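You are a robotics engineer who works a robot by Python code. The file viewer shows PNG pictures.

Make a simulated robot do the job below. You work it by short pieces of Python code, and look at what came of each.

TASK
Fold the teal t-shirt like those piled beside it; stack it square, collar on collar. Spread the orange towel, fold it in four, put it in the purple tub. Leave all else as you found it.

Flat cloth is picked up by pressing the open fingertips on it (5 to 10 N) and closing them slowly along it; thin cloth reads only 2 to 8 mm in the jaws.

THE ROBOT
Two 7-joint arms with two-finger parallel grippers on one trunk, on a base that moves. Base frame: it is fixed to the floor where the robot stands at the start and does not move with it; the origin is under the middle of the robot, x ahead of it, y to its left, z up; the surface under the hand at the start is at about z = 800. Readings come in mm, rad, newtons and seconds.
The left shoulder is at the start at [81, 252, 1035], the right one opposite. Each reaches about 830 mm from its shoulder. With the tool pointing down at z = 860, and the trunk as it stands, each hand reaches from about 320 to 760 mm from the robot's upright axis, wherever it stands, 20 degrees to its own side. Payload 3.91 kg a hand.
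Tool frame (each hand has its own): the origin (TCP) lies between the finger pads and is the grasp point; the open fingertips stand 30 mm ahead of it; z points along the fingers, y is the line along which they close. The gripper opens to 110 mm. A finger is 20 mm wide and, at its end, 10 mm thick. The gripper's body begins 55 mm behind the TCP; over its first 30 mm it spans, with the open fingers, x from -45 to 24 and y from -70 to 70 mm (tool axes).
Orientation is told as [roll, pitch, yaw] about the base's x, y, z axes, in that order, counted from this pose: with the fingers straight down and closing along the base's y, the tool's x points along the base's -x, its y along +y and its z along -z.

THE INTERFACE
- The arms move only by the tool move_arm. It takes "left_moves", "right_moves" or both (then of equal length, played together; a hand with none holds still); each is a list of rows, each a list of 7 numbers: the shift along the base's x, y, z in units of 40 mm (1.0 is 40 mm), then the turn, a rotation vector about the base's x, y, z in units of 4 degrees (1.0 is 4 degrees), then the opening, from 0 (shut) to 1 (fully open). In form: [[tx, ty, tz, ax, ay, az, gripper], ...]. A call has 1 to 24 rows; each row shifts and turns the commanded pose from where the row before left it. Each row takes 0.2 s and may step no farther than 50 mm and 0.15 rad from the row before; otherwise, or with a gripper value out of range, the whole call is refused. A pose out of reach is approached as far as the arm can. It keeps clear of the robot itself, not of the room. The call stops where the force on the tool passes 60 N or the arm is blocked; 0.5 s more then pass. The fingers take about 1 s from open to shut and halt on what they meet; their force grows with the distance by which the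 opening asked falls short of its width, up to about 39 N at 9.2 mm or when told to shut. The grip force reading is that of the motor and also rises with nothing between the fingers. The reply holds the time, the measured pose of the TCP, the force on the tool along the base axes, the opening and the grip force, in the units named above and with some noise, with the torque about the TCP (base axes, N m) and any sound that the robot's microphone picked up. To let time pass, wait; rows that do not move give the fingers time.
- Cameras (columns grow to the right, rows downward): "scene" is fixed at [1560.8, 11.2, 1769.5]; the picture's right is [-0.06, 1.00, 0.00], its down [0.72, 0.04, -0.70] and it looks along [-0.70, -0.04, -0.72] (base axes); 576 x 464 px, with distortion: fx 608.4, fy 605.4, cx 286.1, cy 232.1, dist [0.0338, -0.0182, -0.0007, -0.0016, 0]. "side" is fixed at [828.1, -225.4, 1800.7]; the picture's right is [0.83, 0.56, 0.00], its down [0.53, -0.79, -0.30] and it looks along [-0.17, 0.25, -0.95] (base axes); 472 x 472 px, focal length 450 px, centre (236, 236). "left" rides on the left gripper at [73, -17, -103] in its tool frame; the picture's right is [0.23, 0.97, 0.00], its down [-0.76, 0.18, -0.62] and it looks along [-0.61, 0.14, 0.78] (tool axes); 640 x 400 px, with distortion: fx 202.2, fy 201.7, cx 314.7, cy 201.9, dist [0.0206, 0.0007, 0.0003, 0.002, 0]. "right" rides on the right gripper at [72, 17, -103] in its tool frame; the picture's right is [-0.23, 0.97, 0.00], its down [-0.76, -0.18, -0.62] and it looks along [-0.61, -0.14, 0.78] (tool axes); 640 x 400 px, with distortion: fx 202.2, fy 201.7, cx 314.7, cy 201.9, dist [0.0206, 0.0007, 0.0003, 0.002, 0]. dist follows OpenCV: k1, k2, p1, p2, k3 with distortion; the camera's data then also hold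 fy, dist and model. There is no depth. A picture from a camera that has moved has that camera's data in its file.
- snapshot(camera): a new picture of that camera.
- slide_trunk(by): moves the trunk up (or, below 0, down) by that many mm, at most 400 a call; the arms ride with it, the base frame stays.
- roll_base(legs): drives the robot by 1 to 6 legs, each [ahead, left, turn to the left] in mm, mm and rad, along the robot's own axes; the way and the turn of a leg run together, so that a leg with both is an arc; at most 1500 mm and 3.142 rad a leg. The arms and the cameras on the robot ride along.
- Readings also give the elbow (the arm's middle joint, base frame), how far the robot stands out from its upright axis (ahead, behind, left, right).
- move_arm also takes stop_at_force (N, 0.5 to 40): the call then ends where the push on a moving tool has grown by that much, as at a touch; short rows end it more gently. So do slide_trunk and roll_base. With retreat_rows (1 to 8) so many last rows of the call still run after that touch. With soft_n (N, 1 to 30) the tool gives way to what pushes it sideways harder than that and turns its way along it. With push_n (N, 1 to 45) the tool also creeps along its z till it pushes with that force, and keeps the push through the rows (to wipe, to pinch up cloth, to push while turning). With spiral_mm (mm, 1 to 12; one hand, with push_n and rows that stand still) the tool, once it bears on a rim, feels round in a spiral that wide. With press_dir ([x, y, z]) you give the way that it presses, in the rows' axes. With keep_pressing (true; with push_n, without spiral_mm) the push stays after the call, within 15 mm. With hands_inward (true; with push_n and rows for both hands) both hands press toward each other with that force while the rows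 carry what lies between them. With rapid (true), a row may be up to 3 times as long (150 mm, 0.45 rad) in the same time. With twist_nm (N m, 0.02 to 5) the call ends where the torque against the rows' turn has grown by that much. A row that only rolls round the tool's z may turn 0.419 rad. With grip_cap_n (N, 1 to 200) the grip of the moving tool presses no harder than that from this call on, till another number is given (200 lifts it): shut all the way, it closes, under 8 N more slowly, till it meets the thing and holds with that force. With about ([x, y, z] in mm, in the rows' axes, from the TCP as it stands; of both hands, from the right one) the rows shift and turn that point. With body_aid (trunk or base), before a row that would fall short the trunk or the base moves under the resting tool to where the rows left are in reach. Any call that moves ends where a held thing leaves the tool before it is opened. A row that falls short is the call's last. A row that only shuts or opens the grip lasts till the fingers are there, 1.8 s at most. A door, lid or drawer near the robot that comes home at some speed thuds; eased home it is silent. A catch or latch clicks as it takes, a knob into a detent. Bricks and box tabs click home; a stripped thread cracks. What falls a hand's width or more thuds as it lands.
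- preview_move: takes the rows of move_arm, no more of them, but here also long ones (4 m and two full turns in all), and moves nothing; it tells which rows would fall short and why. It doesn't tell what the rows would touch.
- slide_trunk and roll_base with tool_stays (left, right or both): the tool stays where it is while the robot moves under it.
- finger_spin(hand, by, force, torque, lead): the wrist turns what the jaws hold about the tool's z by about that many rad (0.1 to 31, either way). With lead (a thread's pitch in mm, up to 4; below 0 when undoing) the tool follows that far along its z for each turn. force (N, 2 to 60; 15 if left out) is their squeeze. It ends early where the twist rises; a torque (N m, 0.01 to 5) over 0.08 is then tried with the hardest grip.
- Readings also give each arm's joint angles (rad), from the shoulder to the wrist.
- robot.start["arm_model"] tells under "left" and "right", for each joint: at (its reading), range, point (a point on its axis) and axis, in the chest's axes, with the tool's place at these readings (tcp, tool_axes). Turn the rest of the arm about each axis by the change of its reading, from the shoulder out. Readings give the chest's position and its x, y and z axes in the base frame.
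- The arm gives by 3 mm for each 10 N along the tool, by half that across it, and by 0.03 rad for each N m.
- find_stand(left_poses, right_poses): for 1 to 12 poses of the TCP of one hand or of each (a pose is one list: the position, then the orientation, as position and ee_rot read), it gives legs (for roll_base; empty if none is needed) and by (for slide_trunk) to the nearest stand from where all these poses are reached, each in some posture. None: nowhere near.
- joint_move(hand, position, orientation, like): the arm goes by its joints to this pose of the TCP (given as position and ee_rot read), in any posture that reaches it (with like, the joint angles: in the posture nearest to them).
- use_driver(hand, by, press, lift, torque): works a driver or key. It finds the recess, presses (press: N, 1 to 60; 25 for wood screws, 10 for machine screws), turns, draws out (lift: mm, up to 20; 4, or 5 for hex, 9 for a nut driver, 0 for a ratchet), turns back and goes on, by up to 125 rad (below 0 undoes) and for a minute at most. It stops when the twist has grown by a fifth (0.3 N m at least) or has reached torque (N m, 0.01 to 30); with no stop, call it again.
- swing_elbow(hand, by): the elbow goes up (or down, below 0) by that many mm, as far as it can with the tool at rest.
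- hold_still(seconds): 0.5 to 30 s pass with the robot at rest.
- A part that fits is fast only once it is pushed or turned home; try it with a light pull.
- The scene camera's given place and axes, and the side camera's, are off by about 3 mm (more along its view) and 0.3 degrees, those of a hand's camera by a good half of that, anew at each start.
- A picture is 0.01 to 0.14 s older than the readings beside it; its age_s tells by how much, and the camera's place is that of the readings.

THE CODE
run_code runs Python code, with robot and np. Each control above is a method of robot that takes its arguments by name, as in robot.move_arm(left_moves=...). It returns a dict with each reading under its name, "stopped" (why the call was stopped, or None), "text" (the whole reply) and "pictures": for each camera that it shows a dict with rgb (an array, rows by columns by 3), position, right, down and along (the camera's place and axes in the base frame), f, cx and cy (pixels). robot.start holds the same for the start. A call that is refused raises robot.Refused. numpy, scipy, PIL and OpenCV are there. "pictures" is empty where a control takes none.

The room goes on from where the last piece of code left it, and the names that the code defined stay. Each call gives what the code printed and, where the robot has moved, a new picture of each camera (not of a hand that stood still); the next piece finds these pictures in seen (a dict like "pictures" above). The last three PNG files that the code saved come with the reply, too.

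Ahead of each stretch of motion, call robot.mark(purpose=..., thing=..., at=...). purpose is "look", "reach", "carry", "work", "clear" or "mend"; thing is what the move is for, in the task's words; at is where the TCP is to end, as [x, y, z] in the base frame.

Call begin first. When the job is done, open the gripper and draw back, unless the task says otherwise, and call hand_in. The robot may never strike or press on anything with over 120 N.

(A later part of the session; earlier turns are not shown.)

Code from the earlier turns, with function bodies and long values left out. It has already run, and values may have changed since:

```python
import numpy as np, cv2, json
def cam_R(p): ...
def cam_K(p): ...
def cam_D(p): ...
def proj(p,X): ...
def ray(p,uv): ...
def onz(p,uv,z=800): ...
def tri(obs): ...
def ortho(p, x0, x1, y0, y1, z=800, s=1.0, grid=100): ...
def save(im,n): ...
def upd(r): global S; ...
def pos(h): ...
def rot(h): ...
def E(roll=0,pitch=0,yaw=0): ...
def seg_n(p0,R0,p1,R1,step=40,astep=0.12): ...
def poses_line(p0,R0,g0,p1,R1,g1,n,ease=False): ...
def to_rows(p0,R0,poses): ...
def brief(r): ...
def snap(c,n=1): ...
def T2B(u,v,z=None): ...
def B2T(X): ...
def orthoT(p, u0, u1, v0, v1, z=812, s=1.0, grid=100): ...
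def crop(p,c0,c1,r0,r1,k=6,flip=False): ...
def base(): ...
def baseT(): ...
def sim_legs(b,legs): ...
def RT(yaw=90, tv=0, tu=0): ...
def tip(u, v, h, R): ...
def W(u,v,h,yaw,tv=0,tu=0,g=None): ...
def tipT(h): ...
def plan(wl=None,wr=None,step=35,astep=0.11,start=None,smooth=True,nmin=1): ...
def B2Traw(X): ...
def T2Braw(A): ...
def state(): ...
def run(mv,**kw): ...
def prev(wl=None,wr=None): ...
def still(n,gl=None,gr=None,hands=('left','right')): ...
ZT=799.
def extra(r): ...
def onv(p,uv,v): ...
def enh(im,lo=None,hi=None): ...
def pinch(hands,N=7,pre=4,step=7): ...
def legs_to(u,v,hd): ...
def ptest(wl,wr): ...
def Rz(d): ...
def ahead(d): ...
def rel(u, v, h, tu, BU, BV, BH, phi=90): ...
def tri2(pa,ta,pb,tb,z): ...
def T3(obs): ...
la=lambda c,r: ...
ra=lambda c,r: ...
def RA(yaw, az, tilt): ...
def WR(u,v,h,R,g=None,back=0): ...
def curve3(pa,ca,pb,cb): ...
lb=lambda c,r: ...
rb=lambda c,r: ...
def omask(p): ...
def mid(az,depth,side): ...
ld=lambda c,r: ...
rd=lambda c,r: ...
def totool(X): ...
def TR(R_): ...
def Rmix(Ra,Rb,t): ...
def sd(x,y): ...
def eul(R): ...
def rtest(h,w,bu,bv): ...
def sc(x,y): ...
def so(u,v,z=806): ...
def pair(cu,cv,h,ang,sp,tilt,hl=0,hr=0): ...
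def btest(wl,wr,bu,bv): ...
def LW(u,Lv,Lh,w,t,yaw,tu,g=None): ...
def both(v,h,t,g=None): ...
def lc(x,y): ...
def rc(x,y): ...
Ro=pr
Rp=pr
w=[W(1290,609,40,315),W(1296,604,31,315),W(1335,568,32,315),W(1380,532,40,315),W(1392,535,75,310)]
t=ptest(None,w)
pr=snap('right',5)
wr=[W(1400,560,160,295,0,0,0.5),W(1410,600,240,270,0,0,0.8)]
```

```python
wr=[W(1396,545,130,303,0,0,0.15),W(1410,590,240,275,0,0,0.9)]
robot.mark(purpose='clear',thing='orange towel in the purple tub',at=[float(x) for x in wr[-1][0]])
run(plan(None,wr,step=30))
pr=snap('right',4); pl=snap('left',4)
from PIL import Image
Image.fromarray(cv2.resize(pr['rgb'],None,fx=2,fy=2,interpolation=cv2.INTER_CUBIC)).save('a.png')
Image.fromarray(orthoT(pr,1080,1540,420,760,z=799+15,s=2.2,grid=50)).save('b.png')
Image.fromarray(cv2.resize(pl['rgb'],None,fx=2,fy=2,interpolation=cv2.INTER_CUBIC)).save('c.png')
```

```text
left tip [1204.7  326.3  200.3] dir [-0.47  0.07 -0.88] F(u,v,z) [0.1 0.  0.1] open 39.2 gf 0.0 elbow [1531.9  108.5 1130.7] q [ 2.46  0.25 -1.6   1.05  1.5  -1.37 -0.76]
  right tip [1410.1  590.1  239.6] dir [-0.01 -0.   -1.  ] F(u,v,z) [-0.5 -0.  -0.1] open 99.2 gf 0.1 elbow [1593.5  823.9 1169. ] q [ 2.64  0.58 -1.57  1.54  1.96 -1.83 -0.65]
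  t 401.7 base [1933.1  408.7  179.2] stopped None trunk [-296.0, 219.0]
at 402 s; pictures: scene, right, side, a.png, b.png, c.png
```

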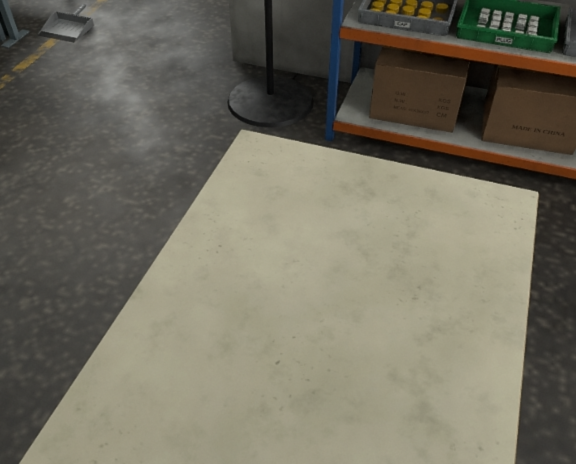

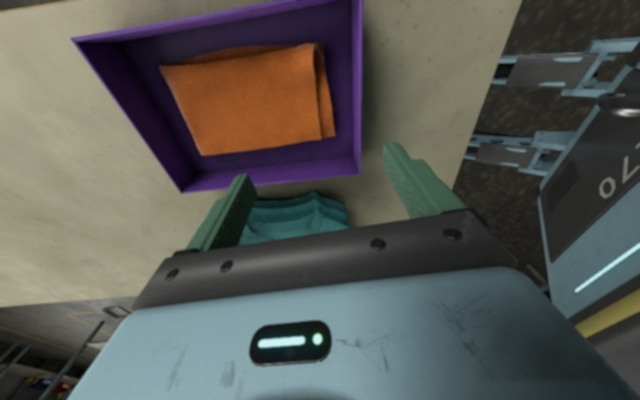

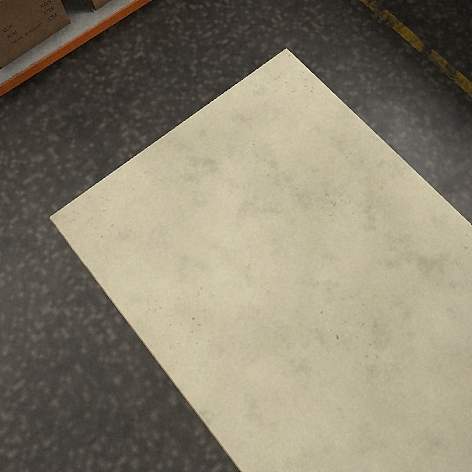

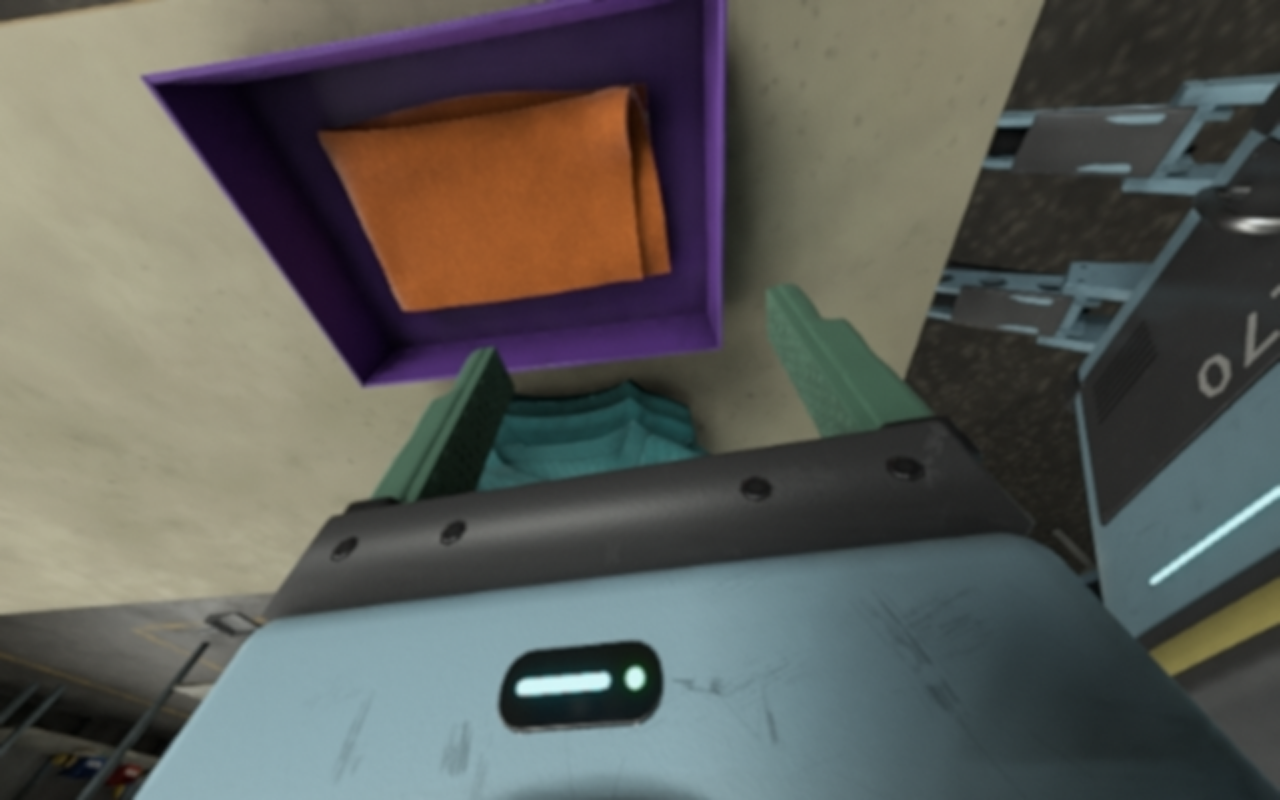

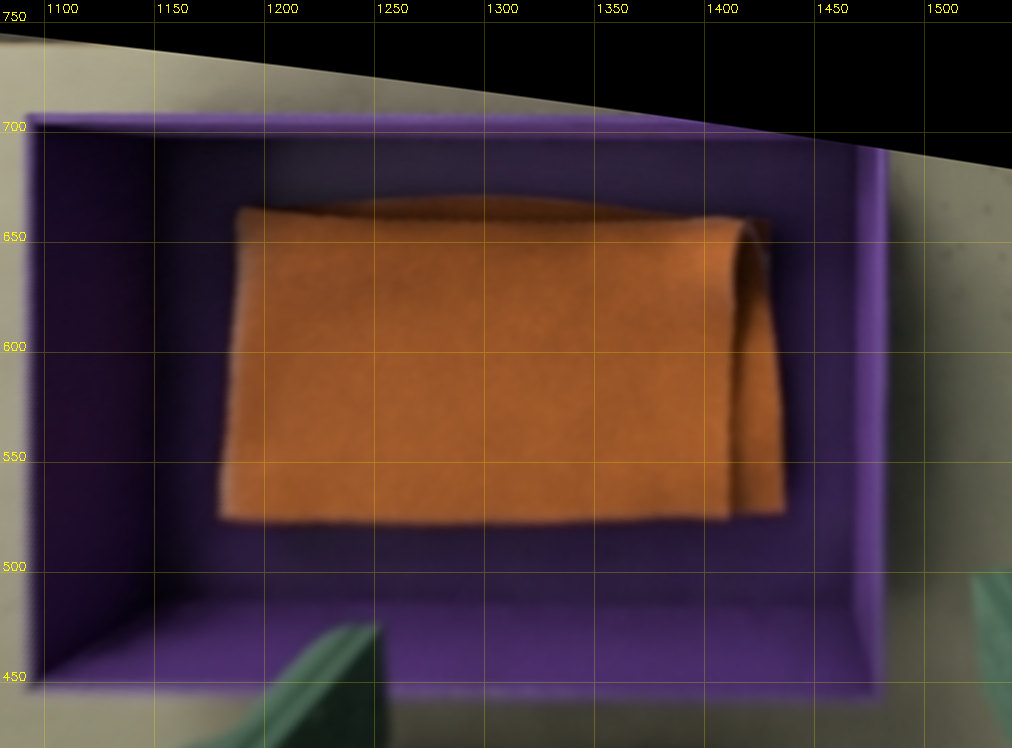

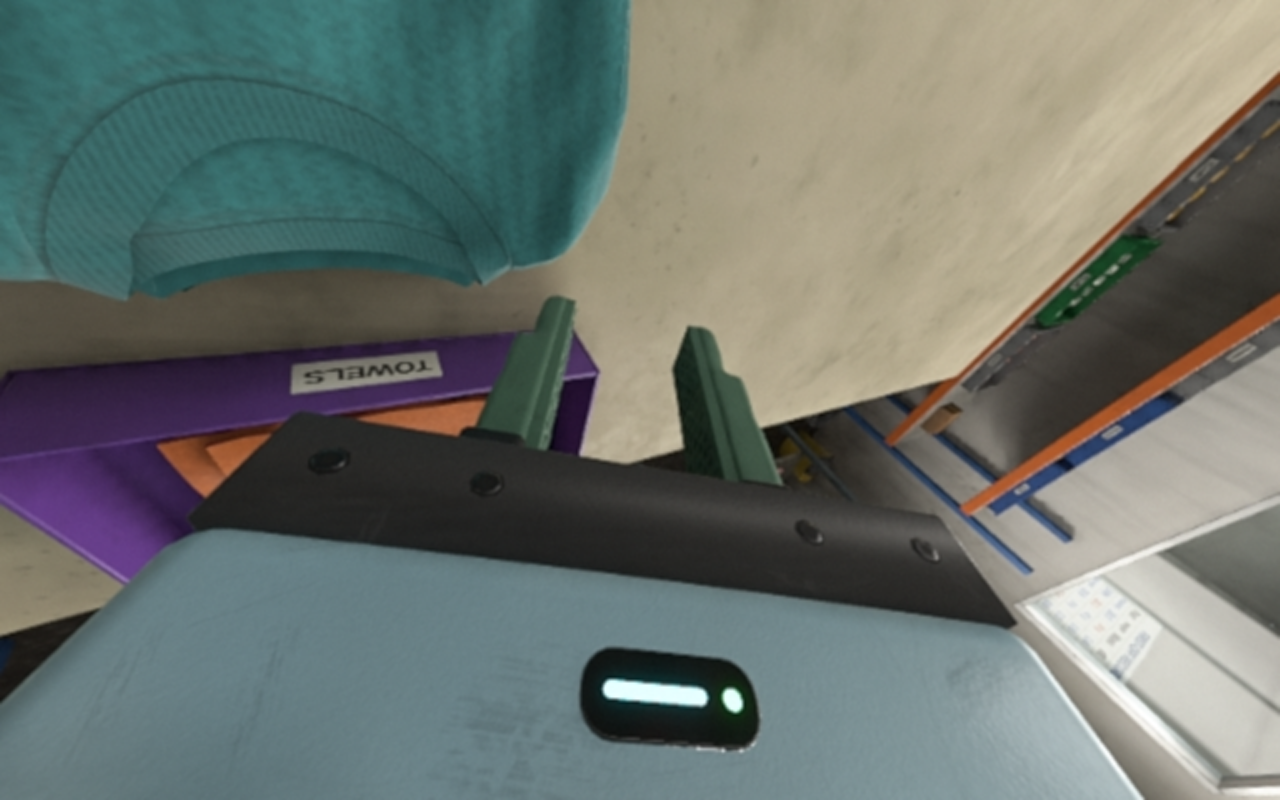

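```python
wl=[W(1400,270,290,90,0,0,0.9)]
t=ptest(wl,None); print(t)
if 'every' in t:
    robot.mark(purpose='clear',thing='teal t-shirt pile',at=[float(x) for x in wl[-1][0]])
    run(plan(wl,None,step=35))
pl=snap('left',4)
Image.fromarray(cv2.resize(pl['rgb'],None,fx=2,fy=2,interpolation=cv2.INTER_CUBIC)).save('a.png')
Image.fromarray(orthoT(pl,1080,1540,0,460,z=799+70,s=2,grid=50)).save('b.png')
```

```text
every row is in reach;
  left tip [1400.   269.8  290.2] dir [-0.  0. -1.] F(u,v,z) [-0.1 -0.2 -0.8] open 98.4 gf 0.1 elbow [1572.3   45.3 1186.2] q [ 2.65  0.45 -1.48  1.36  1.96 -1.94 -0.56]
  right tip [1410.1  590.2  239.4] dir [-0.01 -0.   -1.  ] F(u,v,z) [-0.3  0.6  0. ] open 99.2 gf 0.0 elbow [1593.5  823.9 1169. ] q [ 2.63  0.58 -1.58  1.55  1.96 -1.82 -0.65]
  t 403.7 base [1933.1  408.7  179.2] stopped None trunk [-296.0, 219.0]
at 404 s; pictures: scene, left, side, a.png, b.png
```

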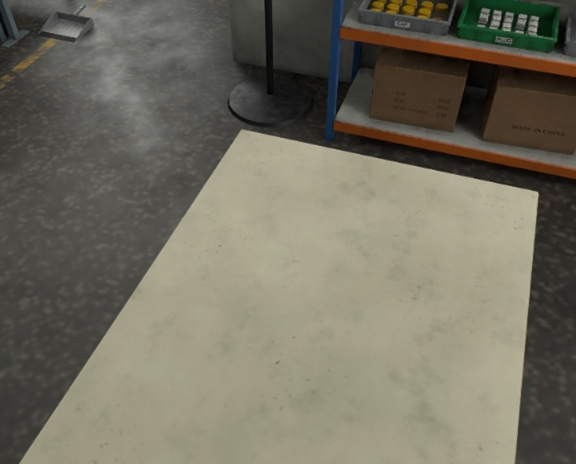

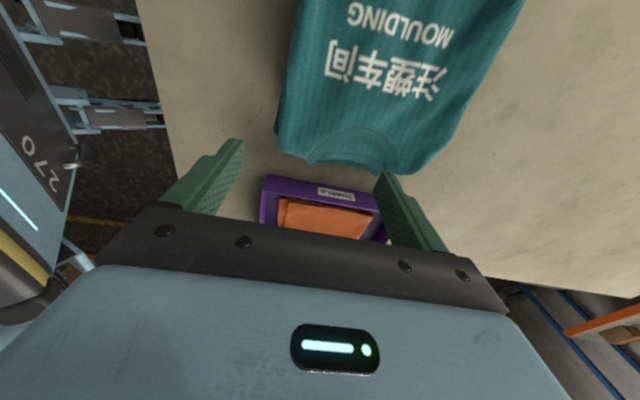

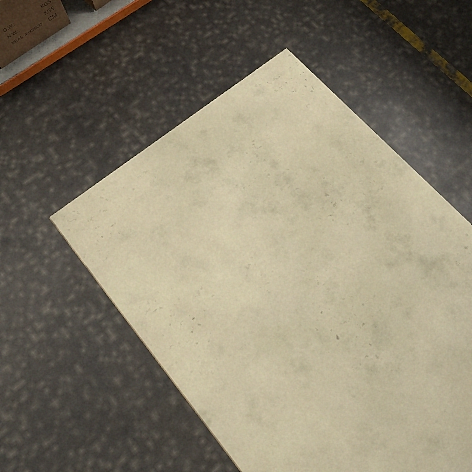

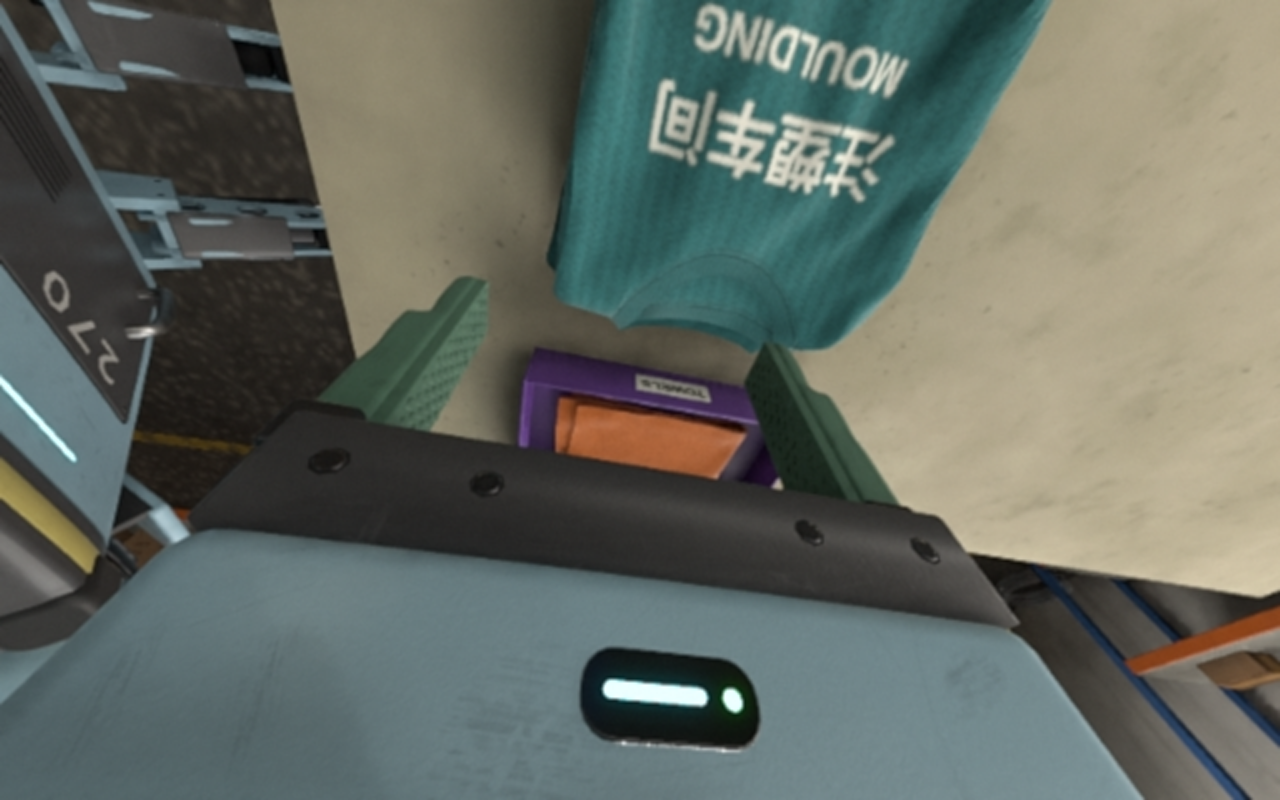

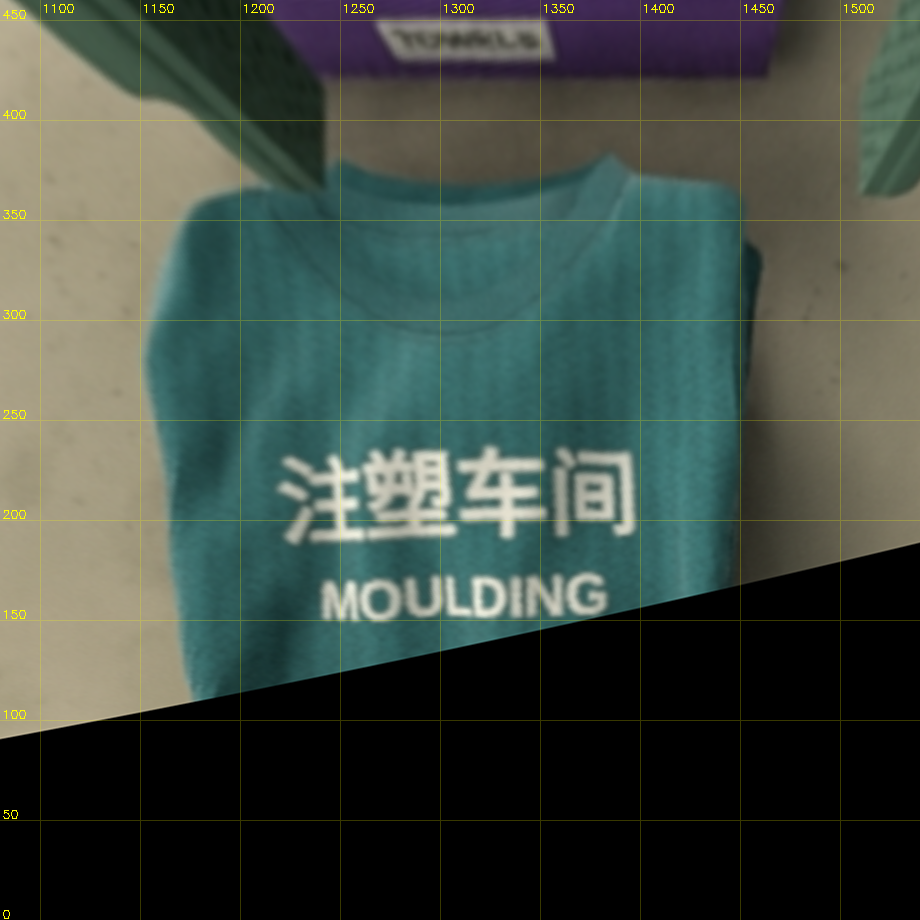

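Request:
hand_in()

```text
Handed in.
```

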